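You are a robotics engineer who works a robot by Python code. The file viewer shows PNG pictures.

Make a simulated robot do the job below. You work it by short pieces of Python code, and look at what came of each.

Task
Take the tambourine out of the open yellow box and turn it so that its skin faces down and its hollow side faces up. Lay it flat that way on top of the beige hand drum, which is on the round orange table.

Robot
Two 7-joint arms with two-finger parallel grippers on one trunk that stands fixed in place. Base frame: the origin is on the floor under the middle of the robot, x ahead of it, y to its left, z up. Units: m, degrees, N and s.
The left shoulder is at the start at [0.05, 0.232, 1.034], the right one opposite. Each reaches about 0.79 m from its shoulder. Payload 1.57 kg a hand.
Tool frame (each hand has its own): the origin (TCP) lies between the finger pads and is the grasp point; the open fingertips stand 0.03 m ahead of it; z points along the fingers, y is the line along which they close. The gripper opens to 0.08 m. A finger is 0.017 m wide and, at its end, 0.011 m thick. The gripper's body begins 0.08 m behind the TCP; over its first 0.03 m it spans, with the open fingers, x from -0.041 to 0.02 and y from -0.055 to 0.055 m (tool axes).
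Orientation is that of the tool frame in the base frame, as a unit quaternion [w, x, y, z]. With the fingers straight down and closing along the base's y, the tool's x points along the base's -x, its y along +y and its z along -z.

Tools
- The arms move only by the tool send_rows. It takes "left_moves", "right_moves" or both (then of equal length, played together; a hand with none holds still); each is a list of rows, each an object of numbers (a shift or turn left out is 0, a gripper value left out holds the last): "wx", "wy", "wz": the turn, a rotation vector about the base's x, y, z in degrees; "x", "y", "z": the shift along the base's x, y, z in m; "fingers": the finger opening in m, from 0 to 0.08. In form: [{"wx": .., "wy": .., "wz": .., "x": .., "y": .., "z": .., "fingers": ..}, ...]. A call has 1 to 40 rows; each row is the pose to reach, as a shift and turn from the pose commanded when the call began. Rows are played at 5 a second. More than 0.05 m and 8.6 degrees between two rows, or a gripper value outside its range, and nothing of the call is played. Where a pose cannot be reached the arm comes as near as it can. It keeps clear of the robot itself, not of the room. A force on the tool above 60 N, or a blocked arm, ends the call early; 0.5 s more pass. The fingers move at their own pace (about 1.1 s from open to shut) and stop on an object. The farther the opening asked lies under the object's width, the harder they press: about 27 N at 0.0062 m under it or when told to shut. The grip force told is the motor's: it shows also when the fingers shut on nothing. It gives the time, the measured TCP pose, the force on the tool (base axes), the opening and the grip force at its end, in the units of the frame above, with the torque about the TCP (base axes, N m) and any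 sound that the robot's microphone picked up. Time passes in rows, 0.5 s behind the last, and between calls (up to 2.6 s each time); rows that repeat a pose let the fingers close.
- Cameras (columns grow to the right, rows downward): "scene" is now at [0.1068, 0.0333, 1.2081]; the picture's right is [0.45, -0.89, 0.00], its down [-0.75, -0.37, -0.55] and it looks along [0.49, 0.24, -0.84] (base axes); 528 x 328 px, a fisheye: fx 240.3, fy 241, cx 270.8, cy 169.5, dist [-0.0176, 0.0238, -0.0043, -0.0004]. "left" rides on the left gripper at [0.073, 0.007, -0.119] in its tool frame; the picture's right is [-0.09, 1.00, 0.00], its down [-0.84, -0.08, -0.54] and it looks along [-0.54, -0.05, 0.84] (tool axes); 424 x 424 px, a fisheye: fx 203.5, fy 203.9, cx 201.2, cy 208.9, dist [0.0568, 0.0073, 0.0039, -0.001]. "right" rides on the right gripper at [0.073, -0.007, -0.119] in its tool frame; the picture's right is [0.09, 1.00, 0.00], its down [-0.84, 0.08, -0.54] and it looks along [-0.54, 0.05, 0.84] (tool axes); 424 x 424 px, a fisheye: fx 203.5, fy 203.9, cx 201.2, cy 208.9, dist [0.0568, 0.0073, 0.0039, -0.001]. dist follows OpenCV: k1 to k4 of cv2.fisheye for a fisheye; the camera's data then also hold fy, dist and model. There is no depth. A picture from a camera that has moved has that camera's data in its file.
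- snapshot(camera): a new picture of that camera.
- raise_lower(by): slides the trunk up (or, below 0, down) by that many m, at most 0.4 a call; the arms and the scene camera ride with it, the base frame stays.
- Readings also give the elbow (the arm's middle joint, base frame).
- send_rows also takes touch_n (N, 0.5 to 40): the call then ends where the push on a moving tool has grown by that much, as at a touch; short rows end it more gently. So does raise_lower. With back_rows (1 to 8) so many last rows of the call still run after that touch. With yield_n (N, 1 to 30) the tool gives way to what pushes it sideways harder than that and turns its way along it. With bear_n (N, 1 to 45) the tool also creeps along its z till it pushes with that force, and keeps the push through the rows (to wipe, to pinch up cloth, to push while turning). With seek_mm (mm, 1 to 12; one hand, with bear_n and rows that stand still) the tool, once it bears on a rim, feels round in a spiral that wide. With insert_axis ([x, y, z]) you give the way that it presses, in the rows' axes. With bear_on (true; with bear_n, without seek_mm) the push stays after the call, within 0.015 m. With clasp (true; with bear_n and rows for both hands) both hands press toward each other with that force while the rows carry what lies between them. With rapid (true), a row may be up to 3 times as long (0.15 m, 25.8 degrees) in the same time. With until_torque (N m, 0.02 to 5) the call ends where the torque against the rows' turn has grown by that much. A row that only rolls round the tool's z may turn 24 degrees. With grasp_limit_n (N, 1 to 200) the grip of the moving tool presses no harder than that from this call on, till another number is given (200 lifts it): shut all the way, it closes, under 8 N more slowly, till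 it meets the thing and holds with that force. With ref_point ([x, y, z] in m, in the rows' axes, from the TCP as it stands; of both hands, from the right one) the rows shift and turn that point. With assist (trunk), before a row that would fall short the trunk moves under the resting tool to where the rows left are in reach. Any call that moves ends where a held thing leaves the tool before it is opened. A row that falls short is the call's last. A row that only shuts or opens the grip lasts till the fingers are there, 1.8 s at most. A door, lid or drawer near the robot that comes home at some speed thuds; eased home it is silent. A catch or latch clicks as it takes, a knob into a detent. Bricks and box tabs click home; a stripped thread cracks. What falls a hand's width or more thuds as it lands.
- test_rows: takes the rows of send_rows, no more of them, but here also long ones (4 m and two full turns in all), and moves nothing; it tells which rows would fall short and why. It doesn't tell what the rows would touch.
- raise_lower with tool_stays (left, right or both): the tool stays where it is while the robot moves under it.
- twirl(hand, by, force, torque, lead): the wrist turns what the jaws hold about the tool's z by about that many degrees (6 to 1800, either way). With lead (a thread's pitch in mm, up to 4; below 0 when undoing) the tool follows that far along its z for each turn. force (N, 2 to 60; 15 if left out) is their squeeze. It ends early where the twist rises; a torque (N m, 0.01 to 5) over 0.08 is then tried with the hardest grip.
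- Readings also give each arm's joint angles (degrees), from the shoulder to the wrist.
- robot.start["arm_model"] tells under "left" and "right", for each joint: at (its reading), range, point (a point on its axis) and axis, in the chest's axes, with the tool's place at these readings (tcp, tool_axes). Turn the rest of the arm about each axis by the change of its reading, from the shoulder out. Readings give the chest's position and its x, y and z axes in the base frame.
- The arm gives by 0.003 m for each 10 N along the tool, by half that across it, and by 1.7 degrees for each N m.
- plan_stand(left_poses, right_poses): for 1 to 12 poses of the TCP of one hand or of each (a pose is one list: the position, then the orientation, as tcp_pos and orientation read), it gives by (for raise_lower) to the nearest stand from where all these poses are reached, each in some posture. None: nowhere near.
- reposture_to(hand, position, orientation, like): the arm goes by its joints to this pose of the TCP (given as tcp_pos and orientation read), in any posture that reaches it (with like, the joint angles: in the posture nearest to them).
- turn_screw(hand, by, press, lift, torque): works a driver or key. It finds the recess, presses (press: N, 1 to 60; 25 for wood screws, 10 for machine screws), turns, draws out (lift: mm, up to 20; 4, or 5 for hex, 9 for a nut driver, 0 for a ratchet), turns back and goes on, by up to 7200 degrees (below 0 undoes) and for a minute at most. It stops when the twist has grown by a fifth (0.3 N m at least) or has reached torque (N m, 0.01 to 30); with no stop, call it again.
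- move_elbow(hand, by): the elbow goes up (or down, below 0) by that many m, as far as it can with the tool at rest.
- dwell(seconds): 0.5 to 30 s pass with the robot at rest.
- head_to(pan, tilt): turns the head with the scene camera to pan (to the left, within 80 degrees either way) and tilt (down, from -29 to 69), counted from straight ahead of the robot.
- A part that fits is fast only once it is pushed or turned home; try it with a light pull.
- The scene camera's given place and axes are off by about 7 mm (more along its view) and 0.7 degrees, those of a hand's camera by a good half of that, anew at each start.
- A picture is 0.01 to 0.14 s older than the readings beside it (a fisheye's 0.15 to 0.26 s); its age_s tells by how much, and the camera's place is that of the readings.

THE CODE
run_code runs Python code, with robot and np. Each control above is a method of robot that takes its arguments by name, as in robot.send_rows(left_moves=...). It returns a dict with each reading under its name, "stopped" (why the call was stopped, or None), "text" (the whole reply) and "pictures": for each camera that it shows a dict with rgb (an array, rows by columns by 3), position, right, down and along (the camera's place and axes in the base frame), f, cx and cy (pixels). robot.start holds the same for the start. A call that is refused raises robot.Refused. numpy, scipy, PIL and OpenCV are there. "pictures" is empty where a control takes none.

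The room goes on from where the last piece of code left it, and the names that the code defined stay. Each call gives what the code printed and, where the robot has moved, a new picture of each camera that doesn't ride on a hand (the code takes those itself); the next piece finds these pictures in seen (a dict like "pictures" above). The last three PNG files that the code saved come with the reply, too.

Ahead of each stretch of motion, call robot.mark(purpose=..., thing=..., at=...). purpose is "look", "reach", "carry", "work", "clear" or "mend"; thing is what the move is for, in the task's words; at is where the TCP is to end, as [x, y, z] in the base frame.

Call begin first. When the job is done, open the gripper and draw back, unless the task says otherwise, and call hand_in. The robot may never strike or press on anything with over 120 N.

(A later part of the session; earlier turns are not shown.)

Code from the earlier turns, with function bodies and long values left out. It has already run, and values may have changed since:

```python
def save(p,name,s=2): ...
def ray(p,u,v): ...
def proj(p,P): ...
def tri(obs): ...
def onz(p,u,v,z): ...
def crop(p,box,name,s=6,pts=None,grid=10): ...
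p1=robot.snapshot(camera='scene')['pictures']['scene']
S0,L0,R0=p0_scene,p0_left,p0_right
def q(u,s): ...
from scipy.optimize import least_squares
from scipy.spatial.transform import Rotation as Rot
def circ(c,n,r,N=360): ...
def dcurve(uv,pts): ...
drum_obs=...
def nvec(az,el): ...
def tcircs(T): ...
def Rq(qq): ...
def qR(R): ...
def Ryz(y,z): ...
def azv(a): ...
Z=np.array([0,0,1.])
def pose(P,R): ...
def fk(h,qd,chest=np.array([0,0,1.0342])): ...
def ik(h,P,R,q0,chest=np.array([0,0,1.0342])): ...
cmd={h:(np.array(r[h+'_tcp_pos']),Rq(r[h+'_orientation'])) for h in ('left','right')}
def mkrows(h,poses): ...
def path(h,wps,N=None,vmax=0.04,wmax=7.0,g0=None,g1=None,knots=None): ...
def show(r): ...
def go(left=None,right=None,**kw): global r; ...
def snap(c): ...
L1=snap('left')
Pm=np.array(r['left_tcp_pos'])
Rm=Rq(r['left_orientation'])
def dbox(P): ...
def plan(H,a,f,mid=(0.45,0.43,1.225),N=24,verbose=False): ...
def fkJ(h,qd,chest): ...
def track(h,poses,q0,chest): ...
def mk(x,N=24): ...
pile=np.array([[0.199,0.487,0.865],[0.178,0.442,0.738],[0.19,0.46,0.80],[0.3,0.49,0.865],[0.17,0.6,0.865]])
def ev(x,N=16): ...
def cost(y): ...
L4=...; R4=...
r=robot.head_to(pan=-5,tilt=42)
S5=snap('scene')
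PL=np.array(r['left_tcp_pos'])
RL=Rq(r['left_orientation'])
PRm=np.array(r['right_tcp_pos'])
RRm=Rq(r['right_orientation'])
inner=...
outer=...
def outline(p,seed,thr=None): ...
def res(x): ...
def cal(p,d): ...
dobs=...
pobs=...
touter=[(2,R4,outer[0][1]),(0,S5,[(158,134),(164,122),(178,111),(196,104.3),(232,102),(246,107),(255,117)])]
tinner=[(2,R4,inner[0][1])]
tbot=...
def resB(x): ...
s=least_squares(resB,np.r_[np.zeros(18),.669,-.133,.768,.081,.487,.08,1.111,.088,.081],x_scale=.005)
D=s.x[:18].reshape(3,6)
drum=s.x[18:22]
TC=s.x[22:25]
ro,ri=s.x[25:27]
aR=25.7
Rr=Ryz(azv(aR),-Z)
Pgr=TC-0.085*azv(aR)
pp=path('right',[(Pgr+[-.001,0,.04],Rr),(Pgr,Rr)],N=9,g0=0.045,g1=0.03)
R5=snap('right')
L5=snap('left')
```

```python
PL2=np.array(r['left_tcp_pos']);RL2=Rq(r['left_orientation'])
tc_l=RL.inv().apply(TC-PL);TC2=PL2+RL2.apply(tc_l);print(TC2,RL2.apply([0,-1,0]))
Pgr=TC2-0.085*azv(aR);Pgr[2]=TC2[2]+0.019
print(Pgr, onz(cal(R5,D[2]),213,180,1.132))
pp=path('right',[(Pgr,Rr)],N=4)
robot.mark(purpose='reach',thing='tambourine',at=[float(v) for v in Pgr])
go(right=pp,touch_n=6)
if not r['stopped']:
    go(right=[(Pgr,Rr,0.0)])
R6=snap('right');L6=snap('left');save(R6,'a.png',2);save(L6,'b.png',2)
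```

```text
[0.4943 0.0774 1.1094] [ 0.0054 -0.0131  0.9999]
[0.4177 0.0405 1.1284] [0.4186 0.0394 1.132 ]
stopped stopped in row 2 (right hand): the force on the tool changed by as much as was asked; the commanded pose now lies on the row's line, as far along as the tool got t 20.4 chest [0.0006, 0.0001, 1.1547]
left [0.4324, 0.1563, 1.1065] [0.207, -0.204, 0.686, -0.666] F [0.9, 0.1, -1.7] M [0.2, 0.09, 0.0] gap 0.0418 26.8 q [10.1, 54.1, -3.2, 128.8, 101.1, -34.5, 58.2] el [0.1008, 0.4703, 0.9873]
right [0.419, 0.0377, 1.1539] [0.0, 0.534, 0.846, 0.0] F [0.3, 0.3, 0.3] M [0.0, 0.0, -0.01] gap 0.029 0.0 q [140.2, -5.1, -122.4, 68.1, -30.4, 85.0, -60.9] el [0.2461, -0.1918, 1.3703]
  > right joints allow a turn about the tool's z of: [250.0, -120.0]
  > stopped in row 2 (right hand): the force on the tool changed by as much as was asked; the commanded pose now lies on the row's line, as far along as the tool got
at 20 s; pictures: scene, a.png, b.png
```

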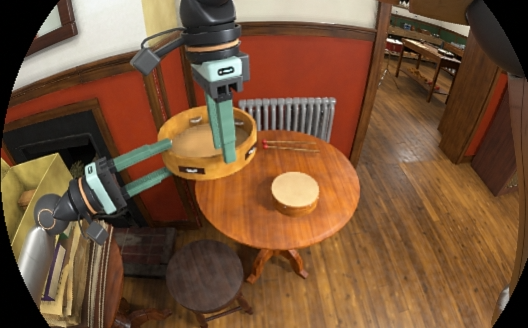

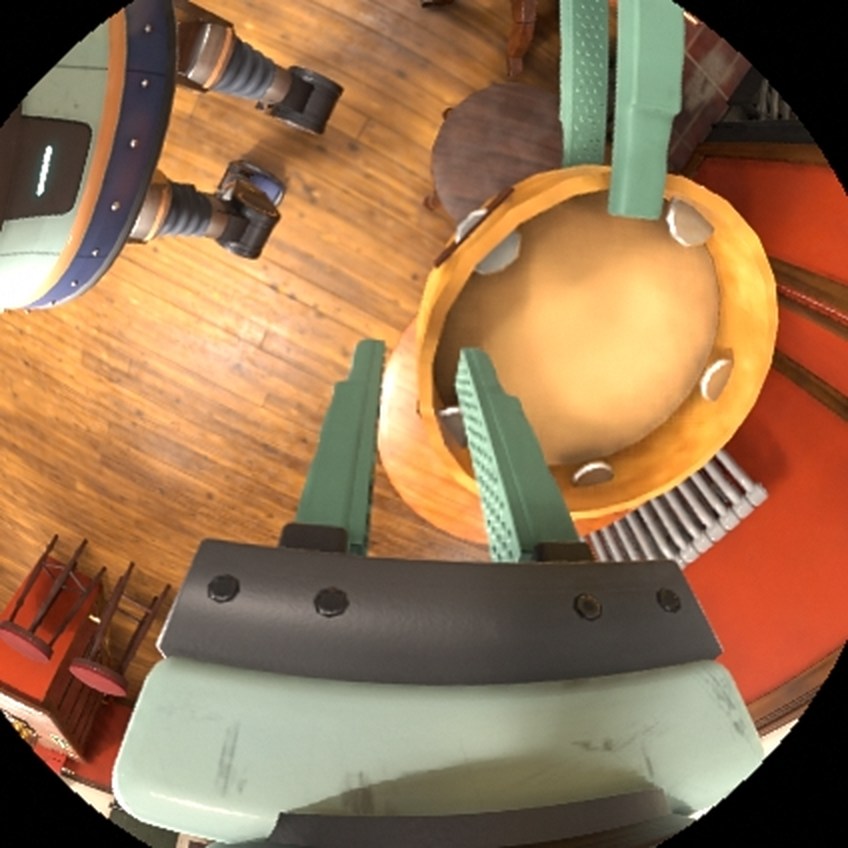

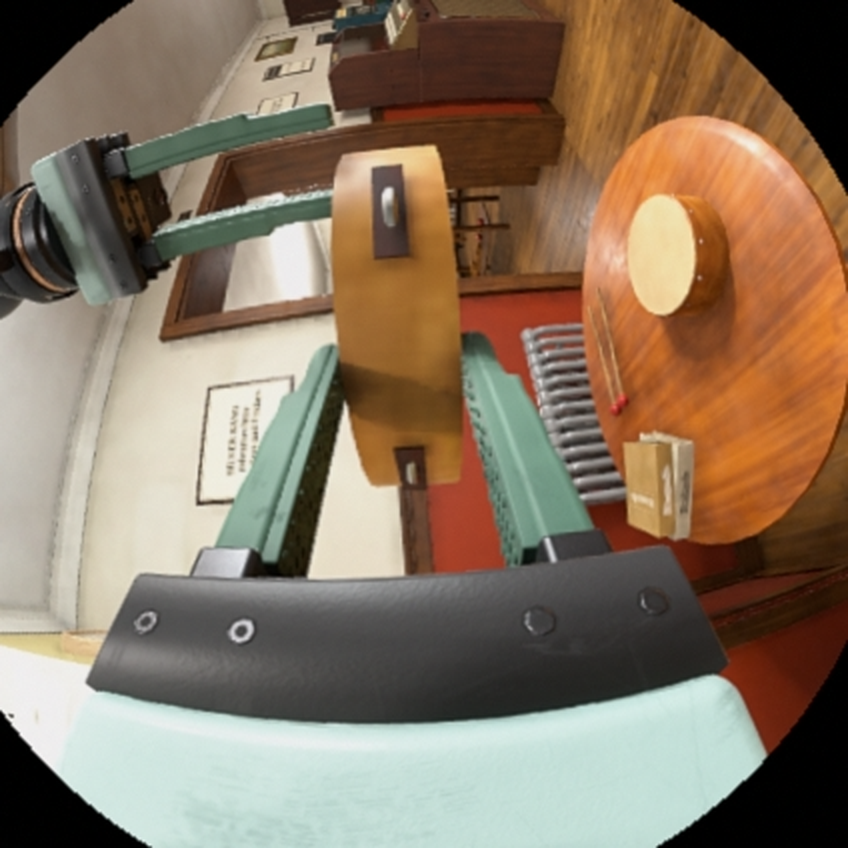

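```python
cmd['left']=(np.array(r['left_tcp_pos']),Rq(r['left_orientation']))
Pn=cmd['right'][0].copy()
pp=[(Pn+[0,0,.002],Rr,.05),(Pn+[0,0,.004],Rr,.075),(Pn+[0,0,.004],Rr,.078),(Pn+[0,0,.002],Rr,.078)]+[(Pn+[0,0,-d],Rr,.078) for d in (0.001,.004,.007,.010,.014,.018,.022,.026)]
robot.mark(purpose='mend',thing='tambourine',at=[float(v) for v in pp[-1][0]])
go(right=pp,touch_n=3)
R7=snap('right');L7=snap('left');save(R7,'a.png',2);save(L7,'b.png',2)
```

```text
stopped stopped in row 8 (right hand): the force on the tool changed by as much as was asked; the commanded pose now lies on the row's line, as far along as the tool got t 22.7 chest [0.0004, 0.0001, 1.1547]
left [0.4321, 0.1562, 1.1048] [0.208, -0.203, 0.689, -0.663] F [0.2, 0.0, -1.7] M [0.19, 0.13, -0.04] gap 0.0416 26.6 q [10.0, 54.3, -3.2, 128.7, 101.0, -34.7, 58.0] el [0.0987, 0.4714, 0.9874]
right [0.4175, 0.0365, 1.1527] [0.0, 0.53, 0.848, 0.001] F [0.3, 1.4, -0.2] M [0.01, -0.02, 0.02] gap 0.0782 0.4 q [140.0, -4.8, -122.2, 68.9, -30.9, 84.5, -60.8] el [0.2448, -0.1914, 1.3726]
  > right joints allow a turn about the tool's z of: [250.0, -130.0]
  > stopped in row 8 (right hand): the force on the tool changed by as much as was asked; the commanded pose now lies on the row's line, as far along as the tool got
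at 23 s; pictures: scene, a.png, b.png
```

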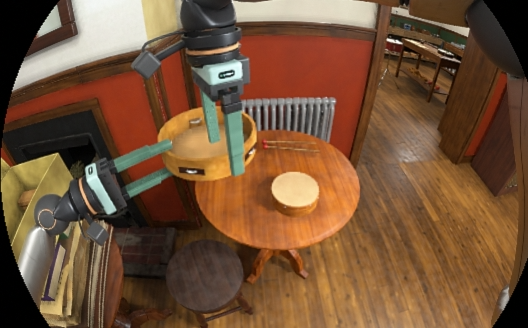

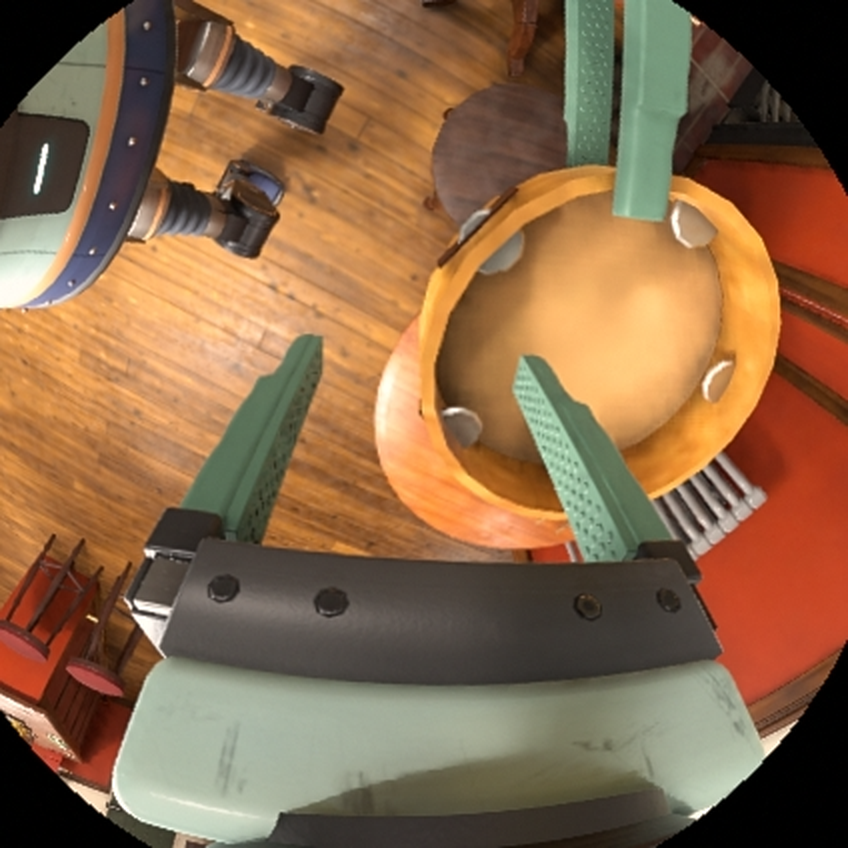

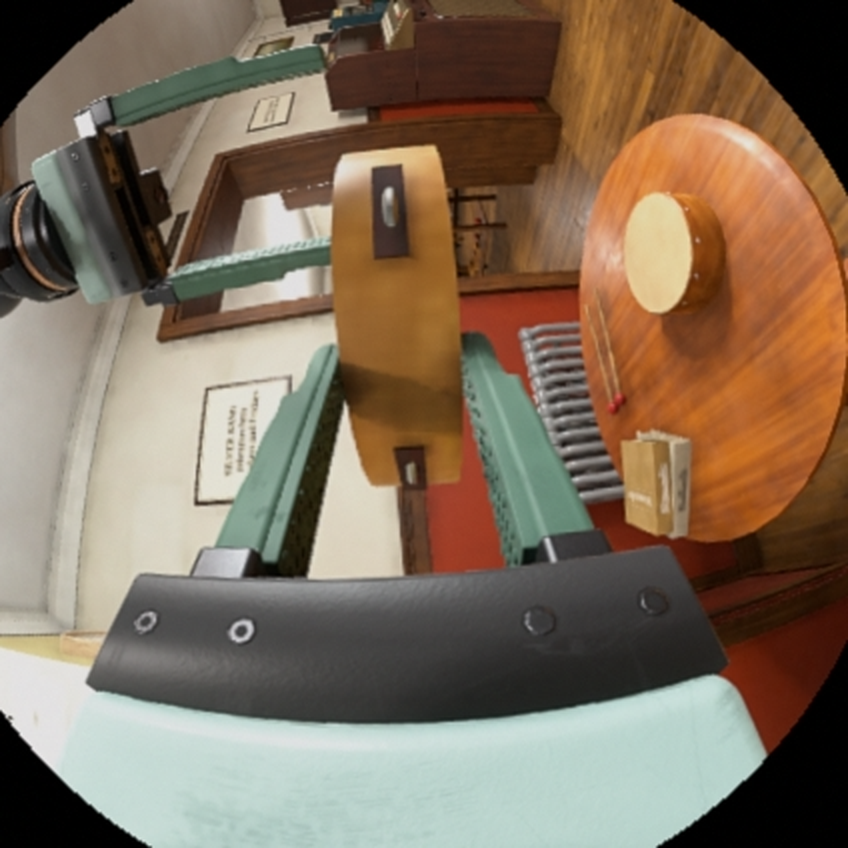

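```python
cmd['left']=(np.array(r['left_tcp_pos']),Rq(r['left_orientation']))
print('tambourine in left tool',tc_l)
bot=[(0,S5,[(273,205),(278,211),(286,215.5),(295,217),(305,215.3),(313,210.5),(316.5,204)]),(1,L4,[(350,101),(358,104),(365,113),(369,126),(369.5,138)]),(0,S0,[(380,133),(383,143),(391,152.5),(402,159),(412,161.3),(421,159.5)]),(1,L0,[(52,210.7),(60,208.4),(70,211.5),(79,219),(84.5,229)])]
s=least_squares(lambda x:np.concatenate([dcurve(proj(cal(p,D[i]),circ([drum[0],drum[1],x[0]],Z,x[1])),pts) for i,p,pts in bot]),[.70,.082]);print('drum bottom',s.x,s.fun.max());zt=s.x[0]
S5c=cal(S5,D[0])
PP=np.array([onz(S5c,q(a,3),q(b,3),zt) for a,b in [(588,570),(625,655),(720,720),(840,745),(970,715),(1060,640),(1080,560),(1040,470),(940,410)]])
s=least_squares(lambda x:np.linalg.norm(PP[:,:2]-x[:2],axis=1)-x[2],[.7,-.1,.3]);print('table',s.x)
print('books',[onz(cal(S0,D[0]),q(a,3),q(b,3),zt) for a,b in [(1052,268),(968,207),(1108,245)]])
q0=np.array(r['left_joint angles']);chest=np.array(r['chest position'])
def place(a,off=0.018,dz=0):
    R=Ryz(-Z,azv(a));c=drum[:3]-off*azv(a)+[0,0,.0215+dz]
    return c-R.apply([tc_l[0],0,tc_l[2]]),R
for a in (-15,-25,-35,-45,-55):
    P,R=place(a,dz=.04);P2,_=place(a,dz=-.008)
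    pl=path('left',[(P,R)],N=18)+[(P2,R,None)]
    Q,PT=track('left',pl,q0,chest)
    cl=min(min(dbox(np.linspace(p_[3],p_[5],14)),np.linalg.norm(np.linspace(p_[3],p_[5],14)[:,None]-pile,axis=2).min()) for p_ in PT)
    print(a,P2,Q[-1].round(),'el',PT[-1,3],'cl',round(cl,3),robot.test_rows(left_moves=mkrows('left',pl))['text'])
```

```text
tambourine in left tool [-0.0085 -0.001   0.0995]
drum bottom [0.7062 0.0822] 0.7092028388660943
table [ 0.8035 -0.0974  0.3198]
books [array([0.8264, 0.0778, 0.7062]), array([0.8974, 0.2058, 0.7062]), array([0.9209, 0.0223, 0.7062])]
-15 [ 0.5632 -0.1178  0.7726] [ 24. -32.   2.  26.  -4.  36.  63.] el [0.169  0.0749 0.9348] cl 0.121 left hand would fall short: row 19 (row 19: the arm would meet the robot's body; short by 0.048 m and 0.0 degrees; the last pose is in reach with the trunk moved by -0.15 m; with assist the robot looks for a place from which the rows are in reach)
-25 [ 0.5688 -0.098   0.7726] [ 22. -17. -28.  40.  18.  25.  69.] el [0.1683 0.135  0.9021] cl 0.121 left hand would fall short: row 19 (row 19: the arm would meet the robot's body; short by 0.011 m and 0.0 degrees; the last pose is in reach with the trunk moved by -0.15 m; with assist the robot looks for a place from which the rows are in reach)
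-35 [ 0.5778 -0.0796  0.7726] [ 33.  -2. -61.  42.  48.  27.  74.] el [0.2163 0.2034 0.9122] cl 0.121 every row is in reach
-45 [ 0.5898 -0.0629  0.7726] [ 28. -14.  -7.  34. 119. -37. -45.] el [0.2031 0.1604 0.9124] cl 0.121 every row is in reach
-55 [ 0.6045 -0.0486  0.7726] [ 36. -10. -10.  25. 118. -48. -40.] el [0.28   0.1736 0.9787] cl 0.121 left hand would fall short: row 19 (row 19: the arm is stretched; short by 0.009 m and 0.0 degrees; the last pose is in reach with the trunk moved by -0.1 m; with assist the robot looks for a place from which the rows are in reach)
at 23 s; pictures: scene
```

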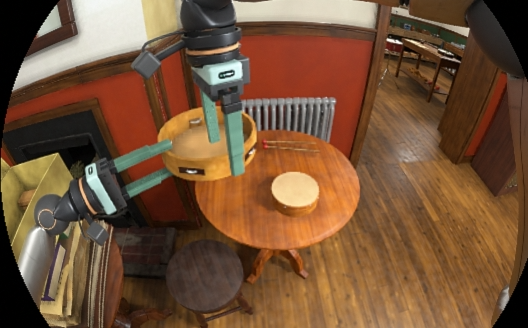

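```python
for a in (-40,-45,-50,-55):
  for dt in (.12,.15):
    P,R=place(a,dz=.03+dt);P2,_=place(a,dz=-.008+dt)
    pl=path('left',[(P,R)],N=14)+[(P2,R,None),(P2-.04*azv(a),R,None),(P2-.08*azv(a)+[0,0,.05],R,None)]
    Q,PT=track('left',pl,q0,chest)
    cl=min(min(dbox(np.linspace(p_[3],p_[5],14)),np.linalg.norm(np.linspace(p_[3],p_[5],14)[:,None]-pile,axis=2).min()) for p_ in PT)
    print(a,dt,Q[-3].round(),Q[-1].round(),'el',PT[-3,3]-[0,0,dt],PT[-1,3]-[0,0,dt],'cl',round(cl,3),robot.test_rows(left_moves=mkrows('left',pl))['text'])
S0c=cal(S0,D[0])
PP=np.array([onz(S0c,q(a,3),q(b,3),zt) for a,b in [(300,612),(380,590),(470,540),(550,460),(598,360)]])
s=least_squares(lambda x:np.linalg.norm(PP[:,:2]-x[:2],axis=1)-x[2],[.4,.7,.3]);print('left table',s.x,PP)
```

```text
-40 0.12 [ 27.   4. -42.  75.  41.  -3.  70.] [ 11.   7. -30. 103.  36. -20.  68.] el [0.1962 0.2382 0.7781] [0.1248 0.2588 0.7503] cl 0.119 every row is in reach
-40 0.15 [ 26.   2. -38.  80.  34. -10.  74.] [ 13.   7. -29. 107.  29. -25.  76.] el [0.1929 0.2318 0.7462] [0.135  0.2589 0.7232] cl 0.119 every row is in reach
-45 0.12 [ 41.  14. -64.  72.  72.   8.  61.] [ 11.   2. -19.  99.  60. -31.  40.] el [0.2453 0.2893 0.8205] [0.1229 0.2356 0.7486] cl 0.119 every row is in reach
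-45 0.15 [ 34.  11. -49.  77.  58.  -4.  64.] [ 18.  13. -30. 103.  49. -24.  65.] el [0.2254 0.2729 0.7704] [0.1545 0.2885 0.7343] cl 0.119 every row is in reach
-50 0.12 [ 29.   3. -33.  68. 105. -21.   3.] [ 30.  28. -48.  94.  87.  -8.  44.] el [0.209  0.238  0.7858] [0.1968 0.3571 0.8109] cl 0.119 every row is in reach
-50 0.15 [ 34.  10. -43.  73. 104. -14.  16.] [ 45.  36. -66.  99. 140.   5.   5.] el [0.2269 0.2684 0.7708] [0.2262 0.3864 0.8246] cl 0.119 every row is in reach
-55 0.12 [ 32.   1. -27.  62. 105. -32.  -0.] [ 25.  19. -32.  88.  98. -28.  23.] el [0.2198 0.2299 0.7929] [0.1864 0.32   0.7879] cl 0.118 every row is in reach
-55 0.15 [ 33.   5. -31.  68. 101. -29.  10.] [ 29.  23. -35.  92.  94. -25.  34.] el [0.2259 0.2456 0.7677] [0.1987 0.3365 0.7718] cl 0.119 every row is in reach
left table [0.3303 0.6964 0.2788] [[0.0935 0.5471 0.7062]
 [0.1562 0.4813 0.7062]
 [0.2388 0.4323 0.7062]
 [0.3413 0.4169 0.7062]
 [0.4637 0.4522 0.7062]]
at 23 s; pictures: scene
```

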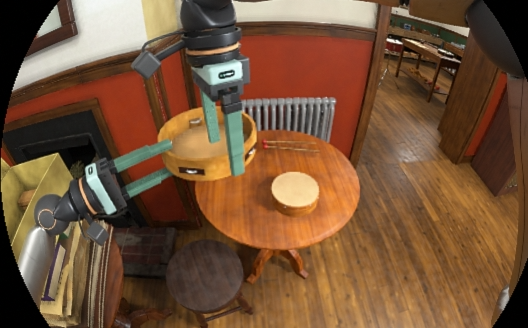

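```python
aL=-56
P,Rp=place(aL,dz=.035+.12)
pl=path('left',[(P,Rp)],N=13)
pl=[(cmd['left'][0],cmd['left'][1],None)]+pl
pr=path('right',[(cmd['right'][0]+[-.002,-.003,.03],Rr),(np.array([0.40,-0.04,1.25]),Rr)],N=8)
pr=pr+[pr[-1]]*6
tt=robot.test_rows(left_moves=mkrows('left',pl),right_moves=mkrows('right',pr))['text'];print(tt)
if tt.startswith('every'):
    robot.mark(purpose='carry',thing='tambourine',at=[float(v) for v in P])
    go(left=pl,right=pr)
    L8=snap('left');R8=snap('right');S8=snap('scene');save(L8,'a.png',2);save(R8,'b.png',2)
    PL=np.array(r['left_tcp_pos']);RL=Rq(r['left_orientation'])
    ov=[('red',PL+RL.apply([[x_,y_,z_] for x_ in (.02,) for y_ in (-.055,.055) for z_ in np.arange(-.08,-.22,-.005)]))]
    crop(cal(S8,D[0]),(130,100,350,260),'c.png',5,ov)
```

```text
every row is in reach
stopped None t 25.9 chest [0.0005, 0.0, 1.1546]
left [0.6073, -0.0463, 0.9353] [0.204, -0.209, 0.678, -0.675] F [-0.5, -0.1, -1.6] M [0.15, 0.13, 0.01] gap 0.0416 27.3 q [34.6, 4.8, -30.5, 68.3, 98.3, -30.6, 14.2] el [0.2306, 0.2464, 0.9206]
right [0.3997, -0.0387, 1.2487] [0.0, 0.53, 0.848, -0.001] F [-0.9, 0.1, -0.7] M [-0.01, 0.01, 0.0] gap 0.0784 0.1 q [148.5, 6.1, -120.2, 68.3, -30.2, 98.3, -65.9] el [0.212, -0.2469, 1.3984]
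  > left joints allow a turn about the tool's z of: [180.0, -190.0]
  > right joints allow a turn about the tool's z of: [250.0, -120.0]
at 26 s; pictures: scene, a.png, b.png, c.png
```

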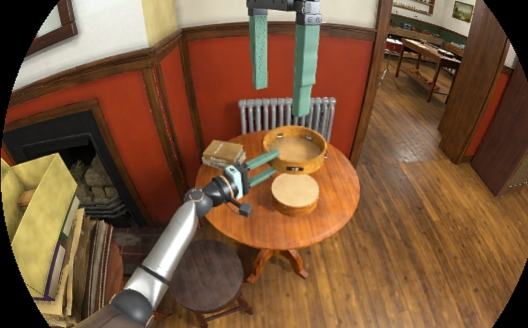

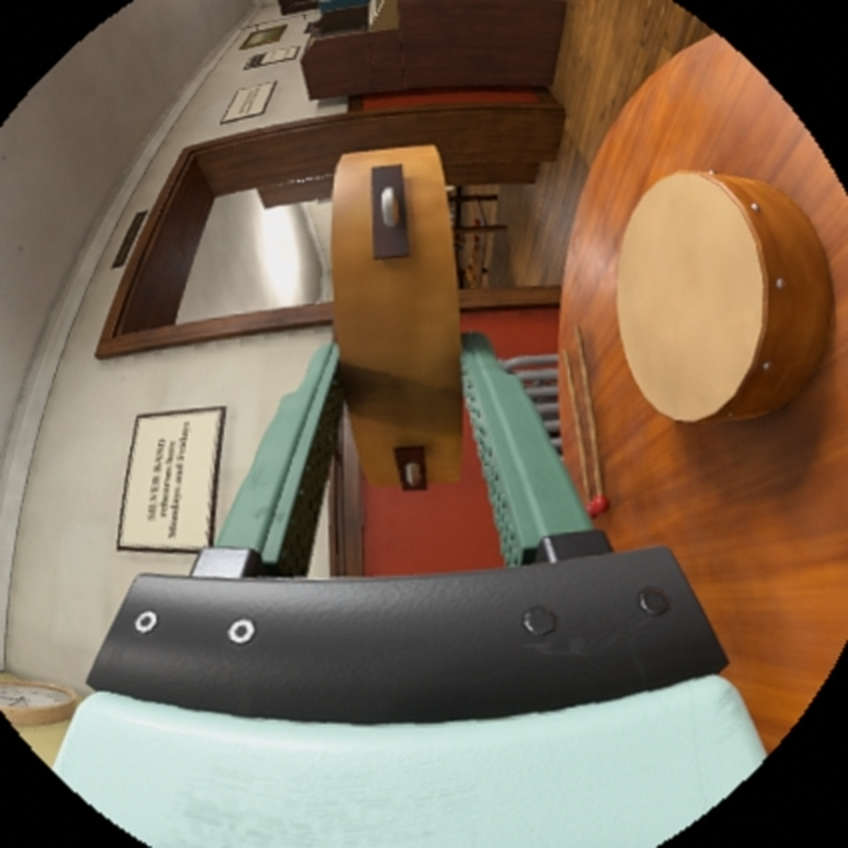

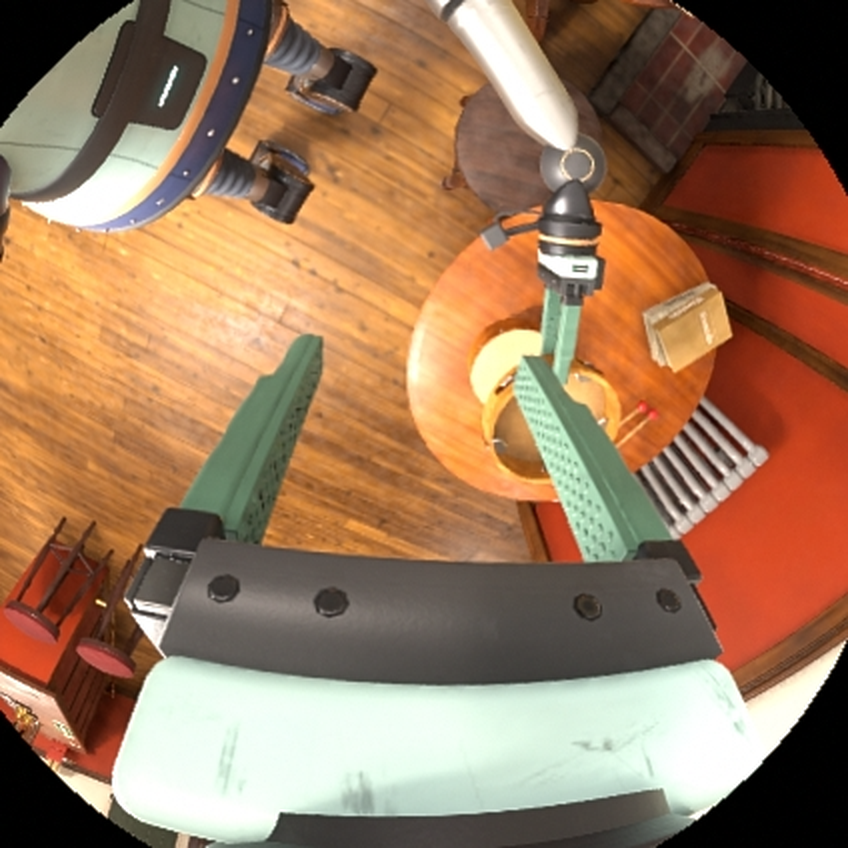

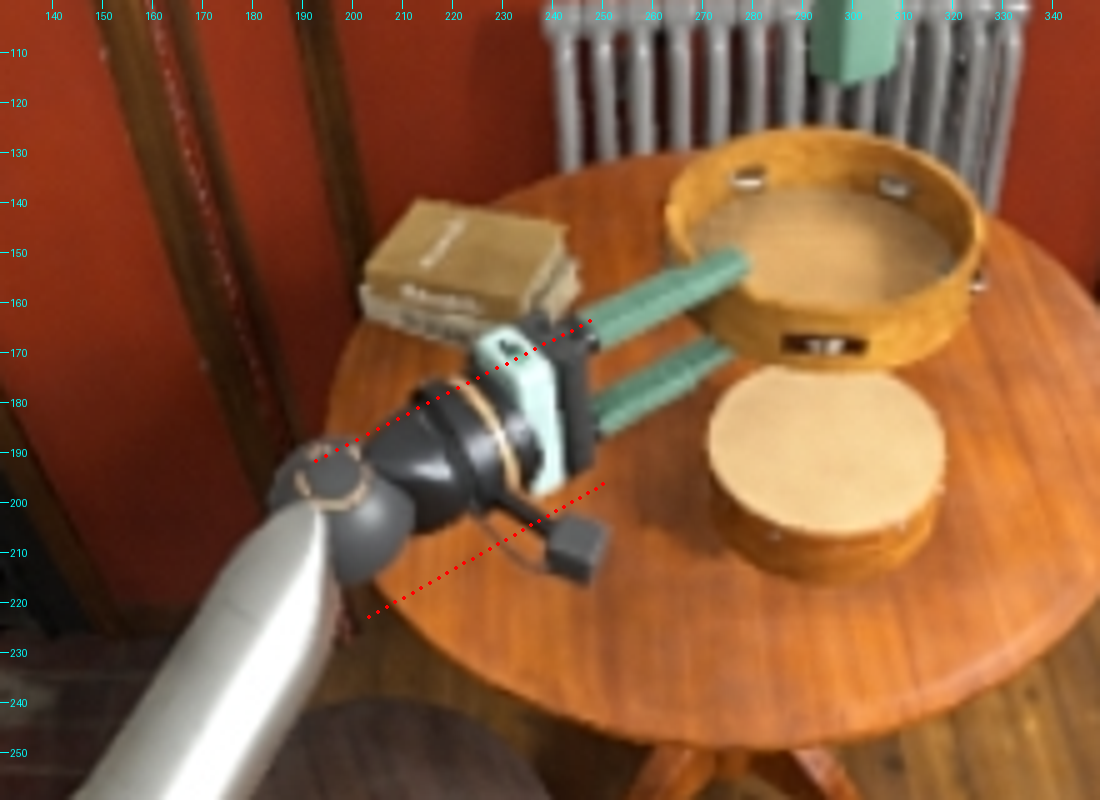

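```python
robot.mark(purpose='carry',thing='tambourine',at=[float(v) for v in P-[0,0,.12]])
cz=r['chest position'][2]
r=robot.raise_lower(by=-0.12);show(r)
for h in cmd: cmd[h]=(cmd[h][0]+[0,0,r['chest position'][2]-cz],cmd[h][1])
L9=snap('left');R9=snap('right');S9=snap('scene')
dv=[('blue',circ(drum[:3],Z,drum[3],120)),('lime',circ([drum[0],drum[1],zt],Z,drum[3],120))]
crop(cal(L8,D[1]),(295,70,424,225),'a.png',6,dv);crop(cal(L9,D[1]),(150,55,340,260),'b.png',5,dv);crop(cal(S9,D[0]),(200,80,360,220),'c.png',6,dv)
```

```text
stopped None t 27.9 chest [-0.0005, -0.0002, 1.035]
left [0.6073, -0.047, 0.817] [-0.206, 0.207, -0.676, 0.677] F [0.9, 0.0, -2.1] M [0.11, 0.17, 0.04] gap 0.0416 26.9 q [34.8, 5.3, -31.2, 68.2, 100.1, -30.0, 13.0] el [0.2314, 0.2496, 0.8045]
right [0.4004, -0.0382, 1.1285] [0.0, 0.53, 0.848, 0.0] F [-0.5, 0.1, -0.3] M [0.04, -0.04, 0.0] gap 0.0784 0.0 q [148.9, 5.8, -121.0, 68.2, -29.5, 98.0, -66.3] el [0.2103, -0.2449, 1.2816]
at 28 s; pictures: scene, a.png, b.png, c.png
```

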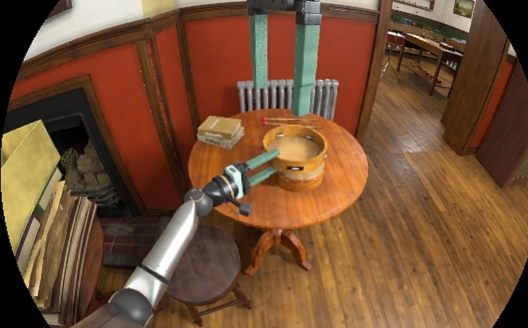

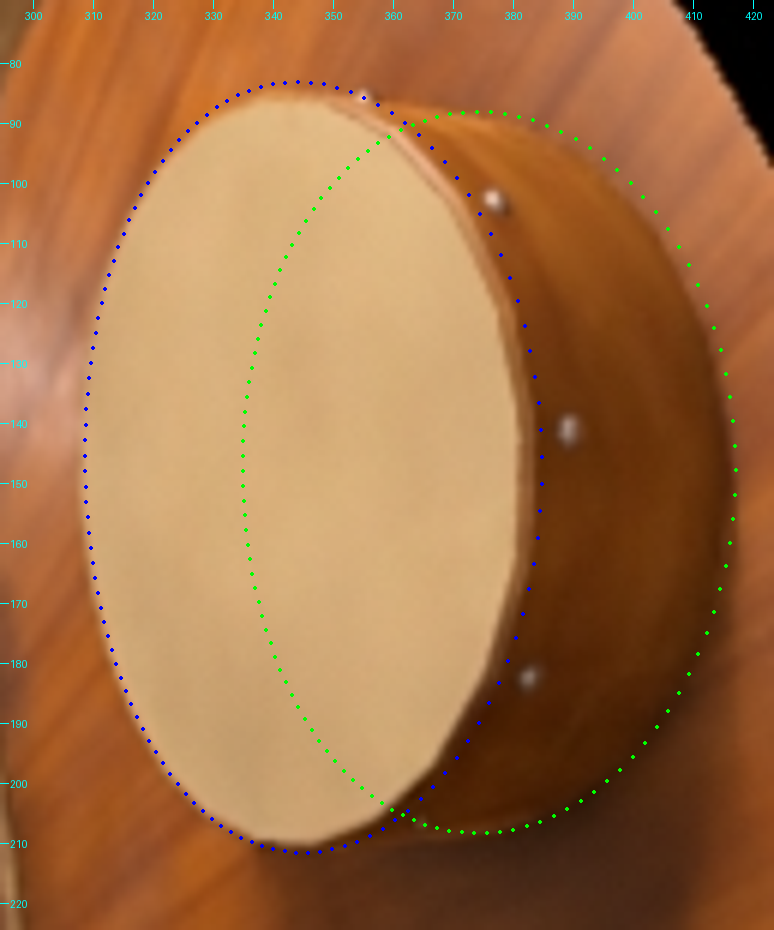

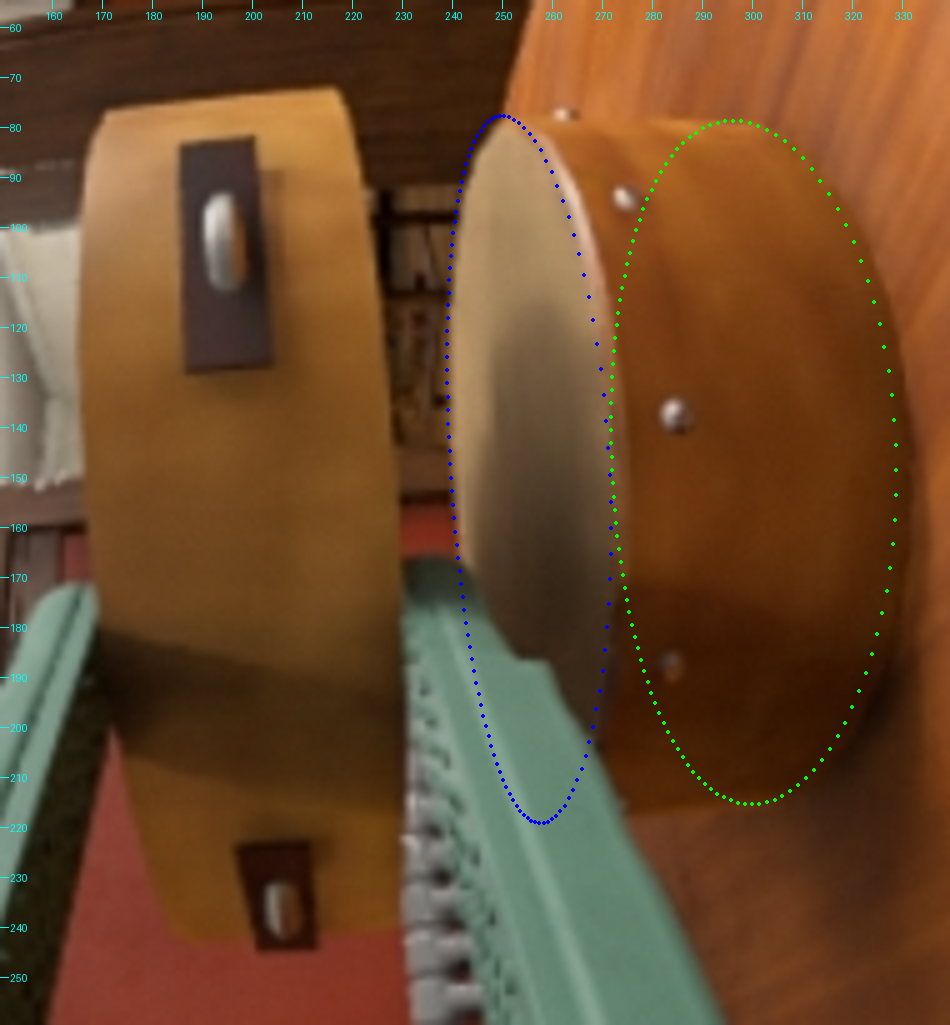

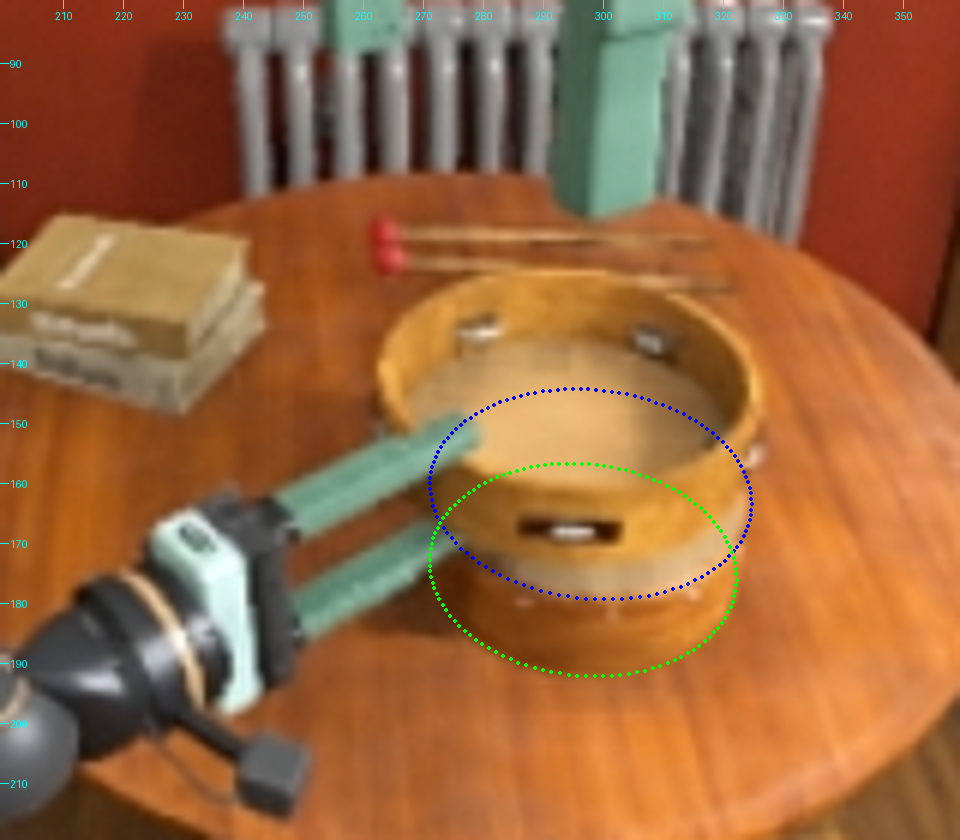

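```python
PL=np.array(r['left_tcp_pos']);RL=Rq(r['left_orientation'])
L8c,L9c=cal(L8,D[1]),cal(L9,D[1])
tk=[]
for a,b in [((355,85.7),(262.3,77.5)),((376.7,102.7),(274.7,94.2)),((389.2,141),(284.7,137.5)),((382.5,182.2),(284,187.5)),((364.5,206.5),(274,216))]:
    X,e=tri([(L8c,*a),(L9c,*b)]);tk.append(X);print(X,e,'r',np.linalg.norm(X[:2]-drum[:2]).round(4),'tool',RL.inv().apply(X-PL))
top=[(L8c,[(340,85.3),(327,90),(315,108),(309,135),(309,160),(315,185),(326,203),(342,210),(358,205.5),(367,196),(375.5,181),(380.7,161),(381,141),(377.5,121),(370,104),(360,92.5)]),(L9c,[(250,78.5),(243,89),(239.5,110),(239,135),(241,162),(261,91),(267,111),(271,140),(272,165),(271,188),(268,202)])]
s=least_squares(lambda x:np.concatenate([dcurve(proj(p,circ(x[:3],Z,x[3])),pts) for p,pts in top]),drum);print('skin',s.x,s.fun.max(),RL.inv().apply(s.x[:3]-PL));dsk=s.x
to=[(170.3,77),(167,88),(165.3,105),(165,125),(166,148),(168.3,170),(172.5,202),(178,224),(183,239)];ts=[(217.3,72.3),(220.7,82),(224,100),(227,125),(229.3,150),(230,165)]
def res(x):
    c=PL+RL.apply(x[:3]);n=RL.apply([x[3],-1,x[4]])
    uv=proj(L9c,circ(c+n*.0213,n,.0883))
    return np.concatenate([dcurve(uv,to),dcurve(proj(L9c,circ(c-n*.0213,n,.0883)),ts),[uv[:,1].max()-242.7,uv[:,1].min()-76.5]])
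s=least_squares(res,[-.0085,0,.0995,0,0]);print('tamb in tool',s.x,np.degrees(s.x[3:]),s.fun.round(1))
```

```text
[ 0.6112 -0.1852  0.7449] [array([ 0.1, -0.7]), array([0. , 0.7])] r 0.0814 tool [0.0738 0.0724 0.1168]
[ 0.6021 -0.1429  0.7447] [array([ 0. , -0.2]), array([-0. ,  0.2])] r 0.0769 tool [0.0578 0.0724 0.0766]
[ 0.6153 -0.1008  0.7444] [array([ 0. , -0.1]), array([-0. ,  0.2])] r 0.0748 tool [0.0233 0.0727 0.049 ]
[ 0.6487 -0.0713  0.7432] [array([0. , 0.3]), array([-0. , -0.3])] r 0.0751 tool [-0.0209  0.0738  0.0432]
[ 0.6873 -0.0592  0.7455] [array([0.1, 0.8]), array([-0.1, -0.9])] r 0.0812 tool [-0.0597  0.0715  0.0548]
skin [ 0.6844 -0.1443  0.7568  0.0824] 1.1119432526971031 [-0.0097  0.0603  0.1237]
tamb in tool [-0.0081  0.0003  0.0984  0.0093  0.0045] [0.5339 0.258 ] [ 0.4  0.4  0.3  0.2  0.2  0.4  0.1  0.4  0.2  0.3  0.1  0.2  0.4  0.3  0.5 -0.8  0.4]
at 28 s; pictures: none, as the robot has not moved
```

```python
Pa=cmd['left'][0]+0.003*azv(aL)
zs=[.811,.803,.796,.790,.786,.783,.781,.779,.777,.775,.773]
P0_=cmd['left'][0]
pp=[(np.r_[(P0_+(Pa-P0_)*min(1,(i+1)/2))[:2],z],Rp,None) for i,z in enumerate(zs)]
robot.mark(purpose='carry',thing='tambourine',at=[float(Pa[0]),float(Pa[1]),0.779])
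go(left=pp,touch_n=3)
L10=snap('left');S10=snap('scene')
crop(L10,(130,55,340,260),'a.png',5);crop(S10,(200,90,360,230),'b.png',6)
```

```text
stopped stopped in row 11 (left hand): the force on the tool changed by as much as was asked; the commanded pose now lies on the row's line, as far along as the tool got t 30.9 chest [-0.0006, -0.0001, 1.0351]
left [0.6091, -0.0499, 0.7768] [-0.205, 0.206, -0.673, 0.68] F [-0.1, -0.4, -0.2] M [0.02, 0.03, 0.01] gap 0.0416 27.2 q [32.9, 0.2, -25.4, 59.0, 105.6, -34.6, -1.8] el [0.2265, 0.2252, 0.8]
right [0.4006, -0.0389, 1.1282] [0.0, 0.53, 0.848, 0.0] F [-1.2, 0.3, -0.7] M [-0.01, 0.01, 0.0] gap 0.0784 0.1 q [148.9, 5.8, -121.0, 68.3, -29.5, 97.9, -66.3] el [0.2103, -0.2449, 1.2816]
  > left joints allow a turn about the tool's z of: [100.0, -200.0]
  > stopped in row 11 (left hand): the force on the tool changed by as much as was asked; the commanded pose now lies on the row's line, as far along as the tool got
at 31 s; pictures: scene, a.png, b.png
```

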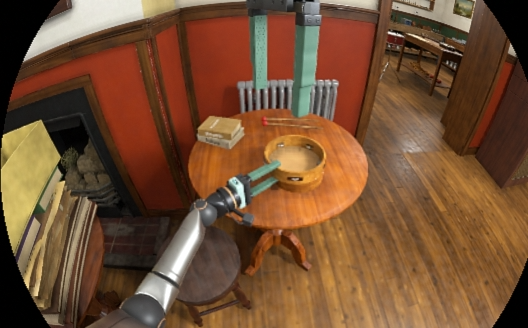

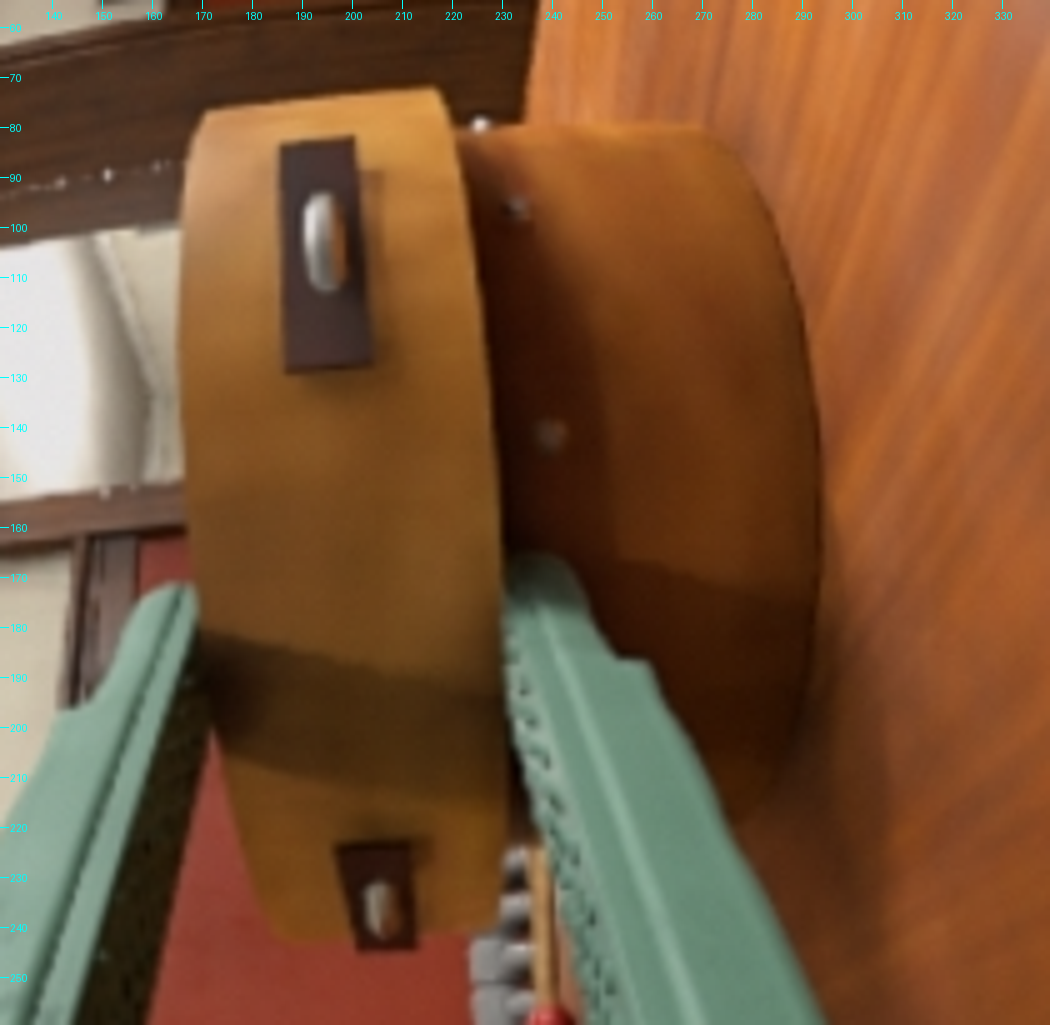

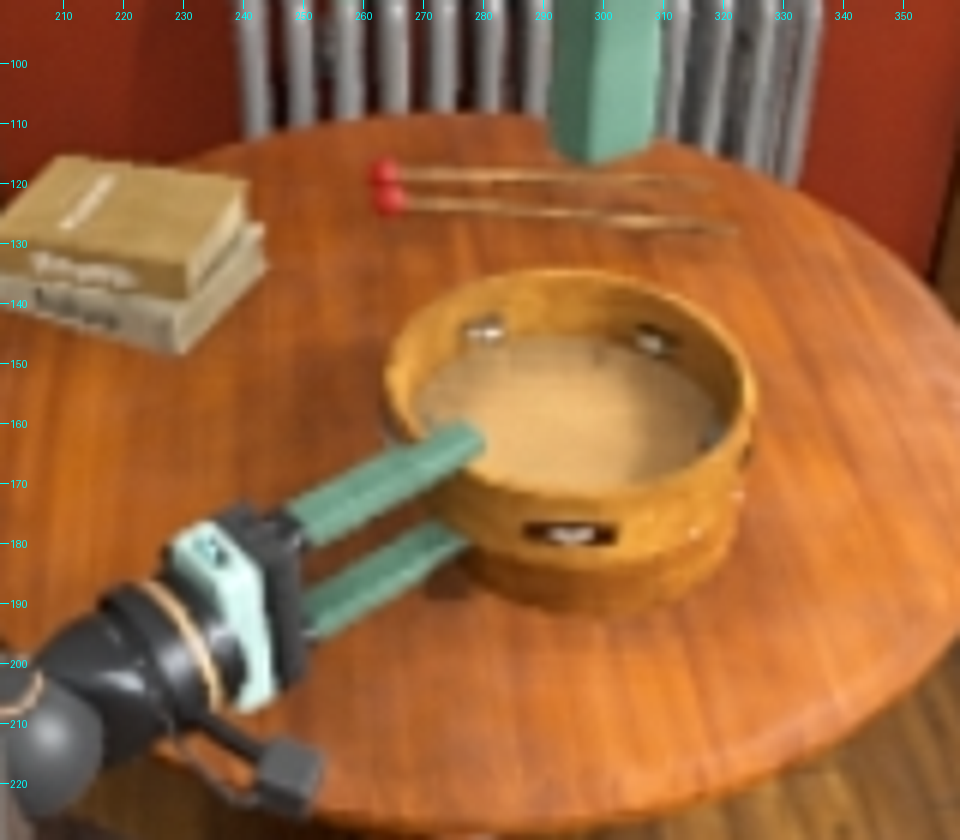

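```python
Pc,Rc=cmd['left']
Pe=Pc-.07*azv(aL)+[0,0,.04]
pp=[(Pc,Rc,.066)]+path('left',[(Pc-.035*azv(aL)+[0,0,.001],Rc),(Pe,Rc)],N=7)
tt=robot.test_rows(left_moves=mkrows('left',pp))['text'];print(tt)
print(track('left',pp,r['left_joint angles'],np.array(r['chest position']))[1][-1,3])
if tt.startswith('every'):
    robot.mark(purpose='clear',thing='tambourine',at=[float(v) for v in Pe])
    go(left=pp)
    L11=snap('left');S11=snap('scene');R11=snap('right')
    save(L11,'a.png',2);save(S11,'b.png',3);save(R11,'c.png',2)
```

```text
every row is in reach
[0.1933 0.2977 0.7859]
stopped None t 33.3 chest [-0.0006, -0.0001, 1.0351]
left [0.568, 0.0086, 0.817] [-0.204, 0.209, -0.676, 0.676] F [-0.3, 0.3, 0.5] M [0.03, -0.02, -0.03] gap 0.0655 0.1 q [26.2, 15.2, -28.8, 83.5, 98.1, -31.5, 20.0] el [0.192, 0.3, 0.786]
right [0.4006, -0.0389, 1.1282] [0.0, 0.53, 0.848, 0.0] F [0.6, 1.1, 0.6] M [-0.02, -0.01, 0.0] gap 0.0784 0.1 q [148.9, 5.8, -121.0, 68.3, -29.5, 97.9, -66.3] el [0.2103, -0.2449, 1.2816]
  > left joints allow a turn about the tool's z of: [190.0, -190.0]
at 33 s; pictures: scene, a.png, b.png, c.png
```

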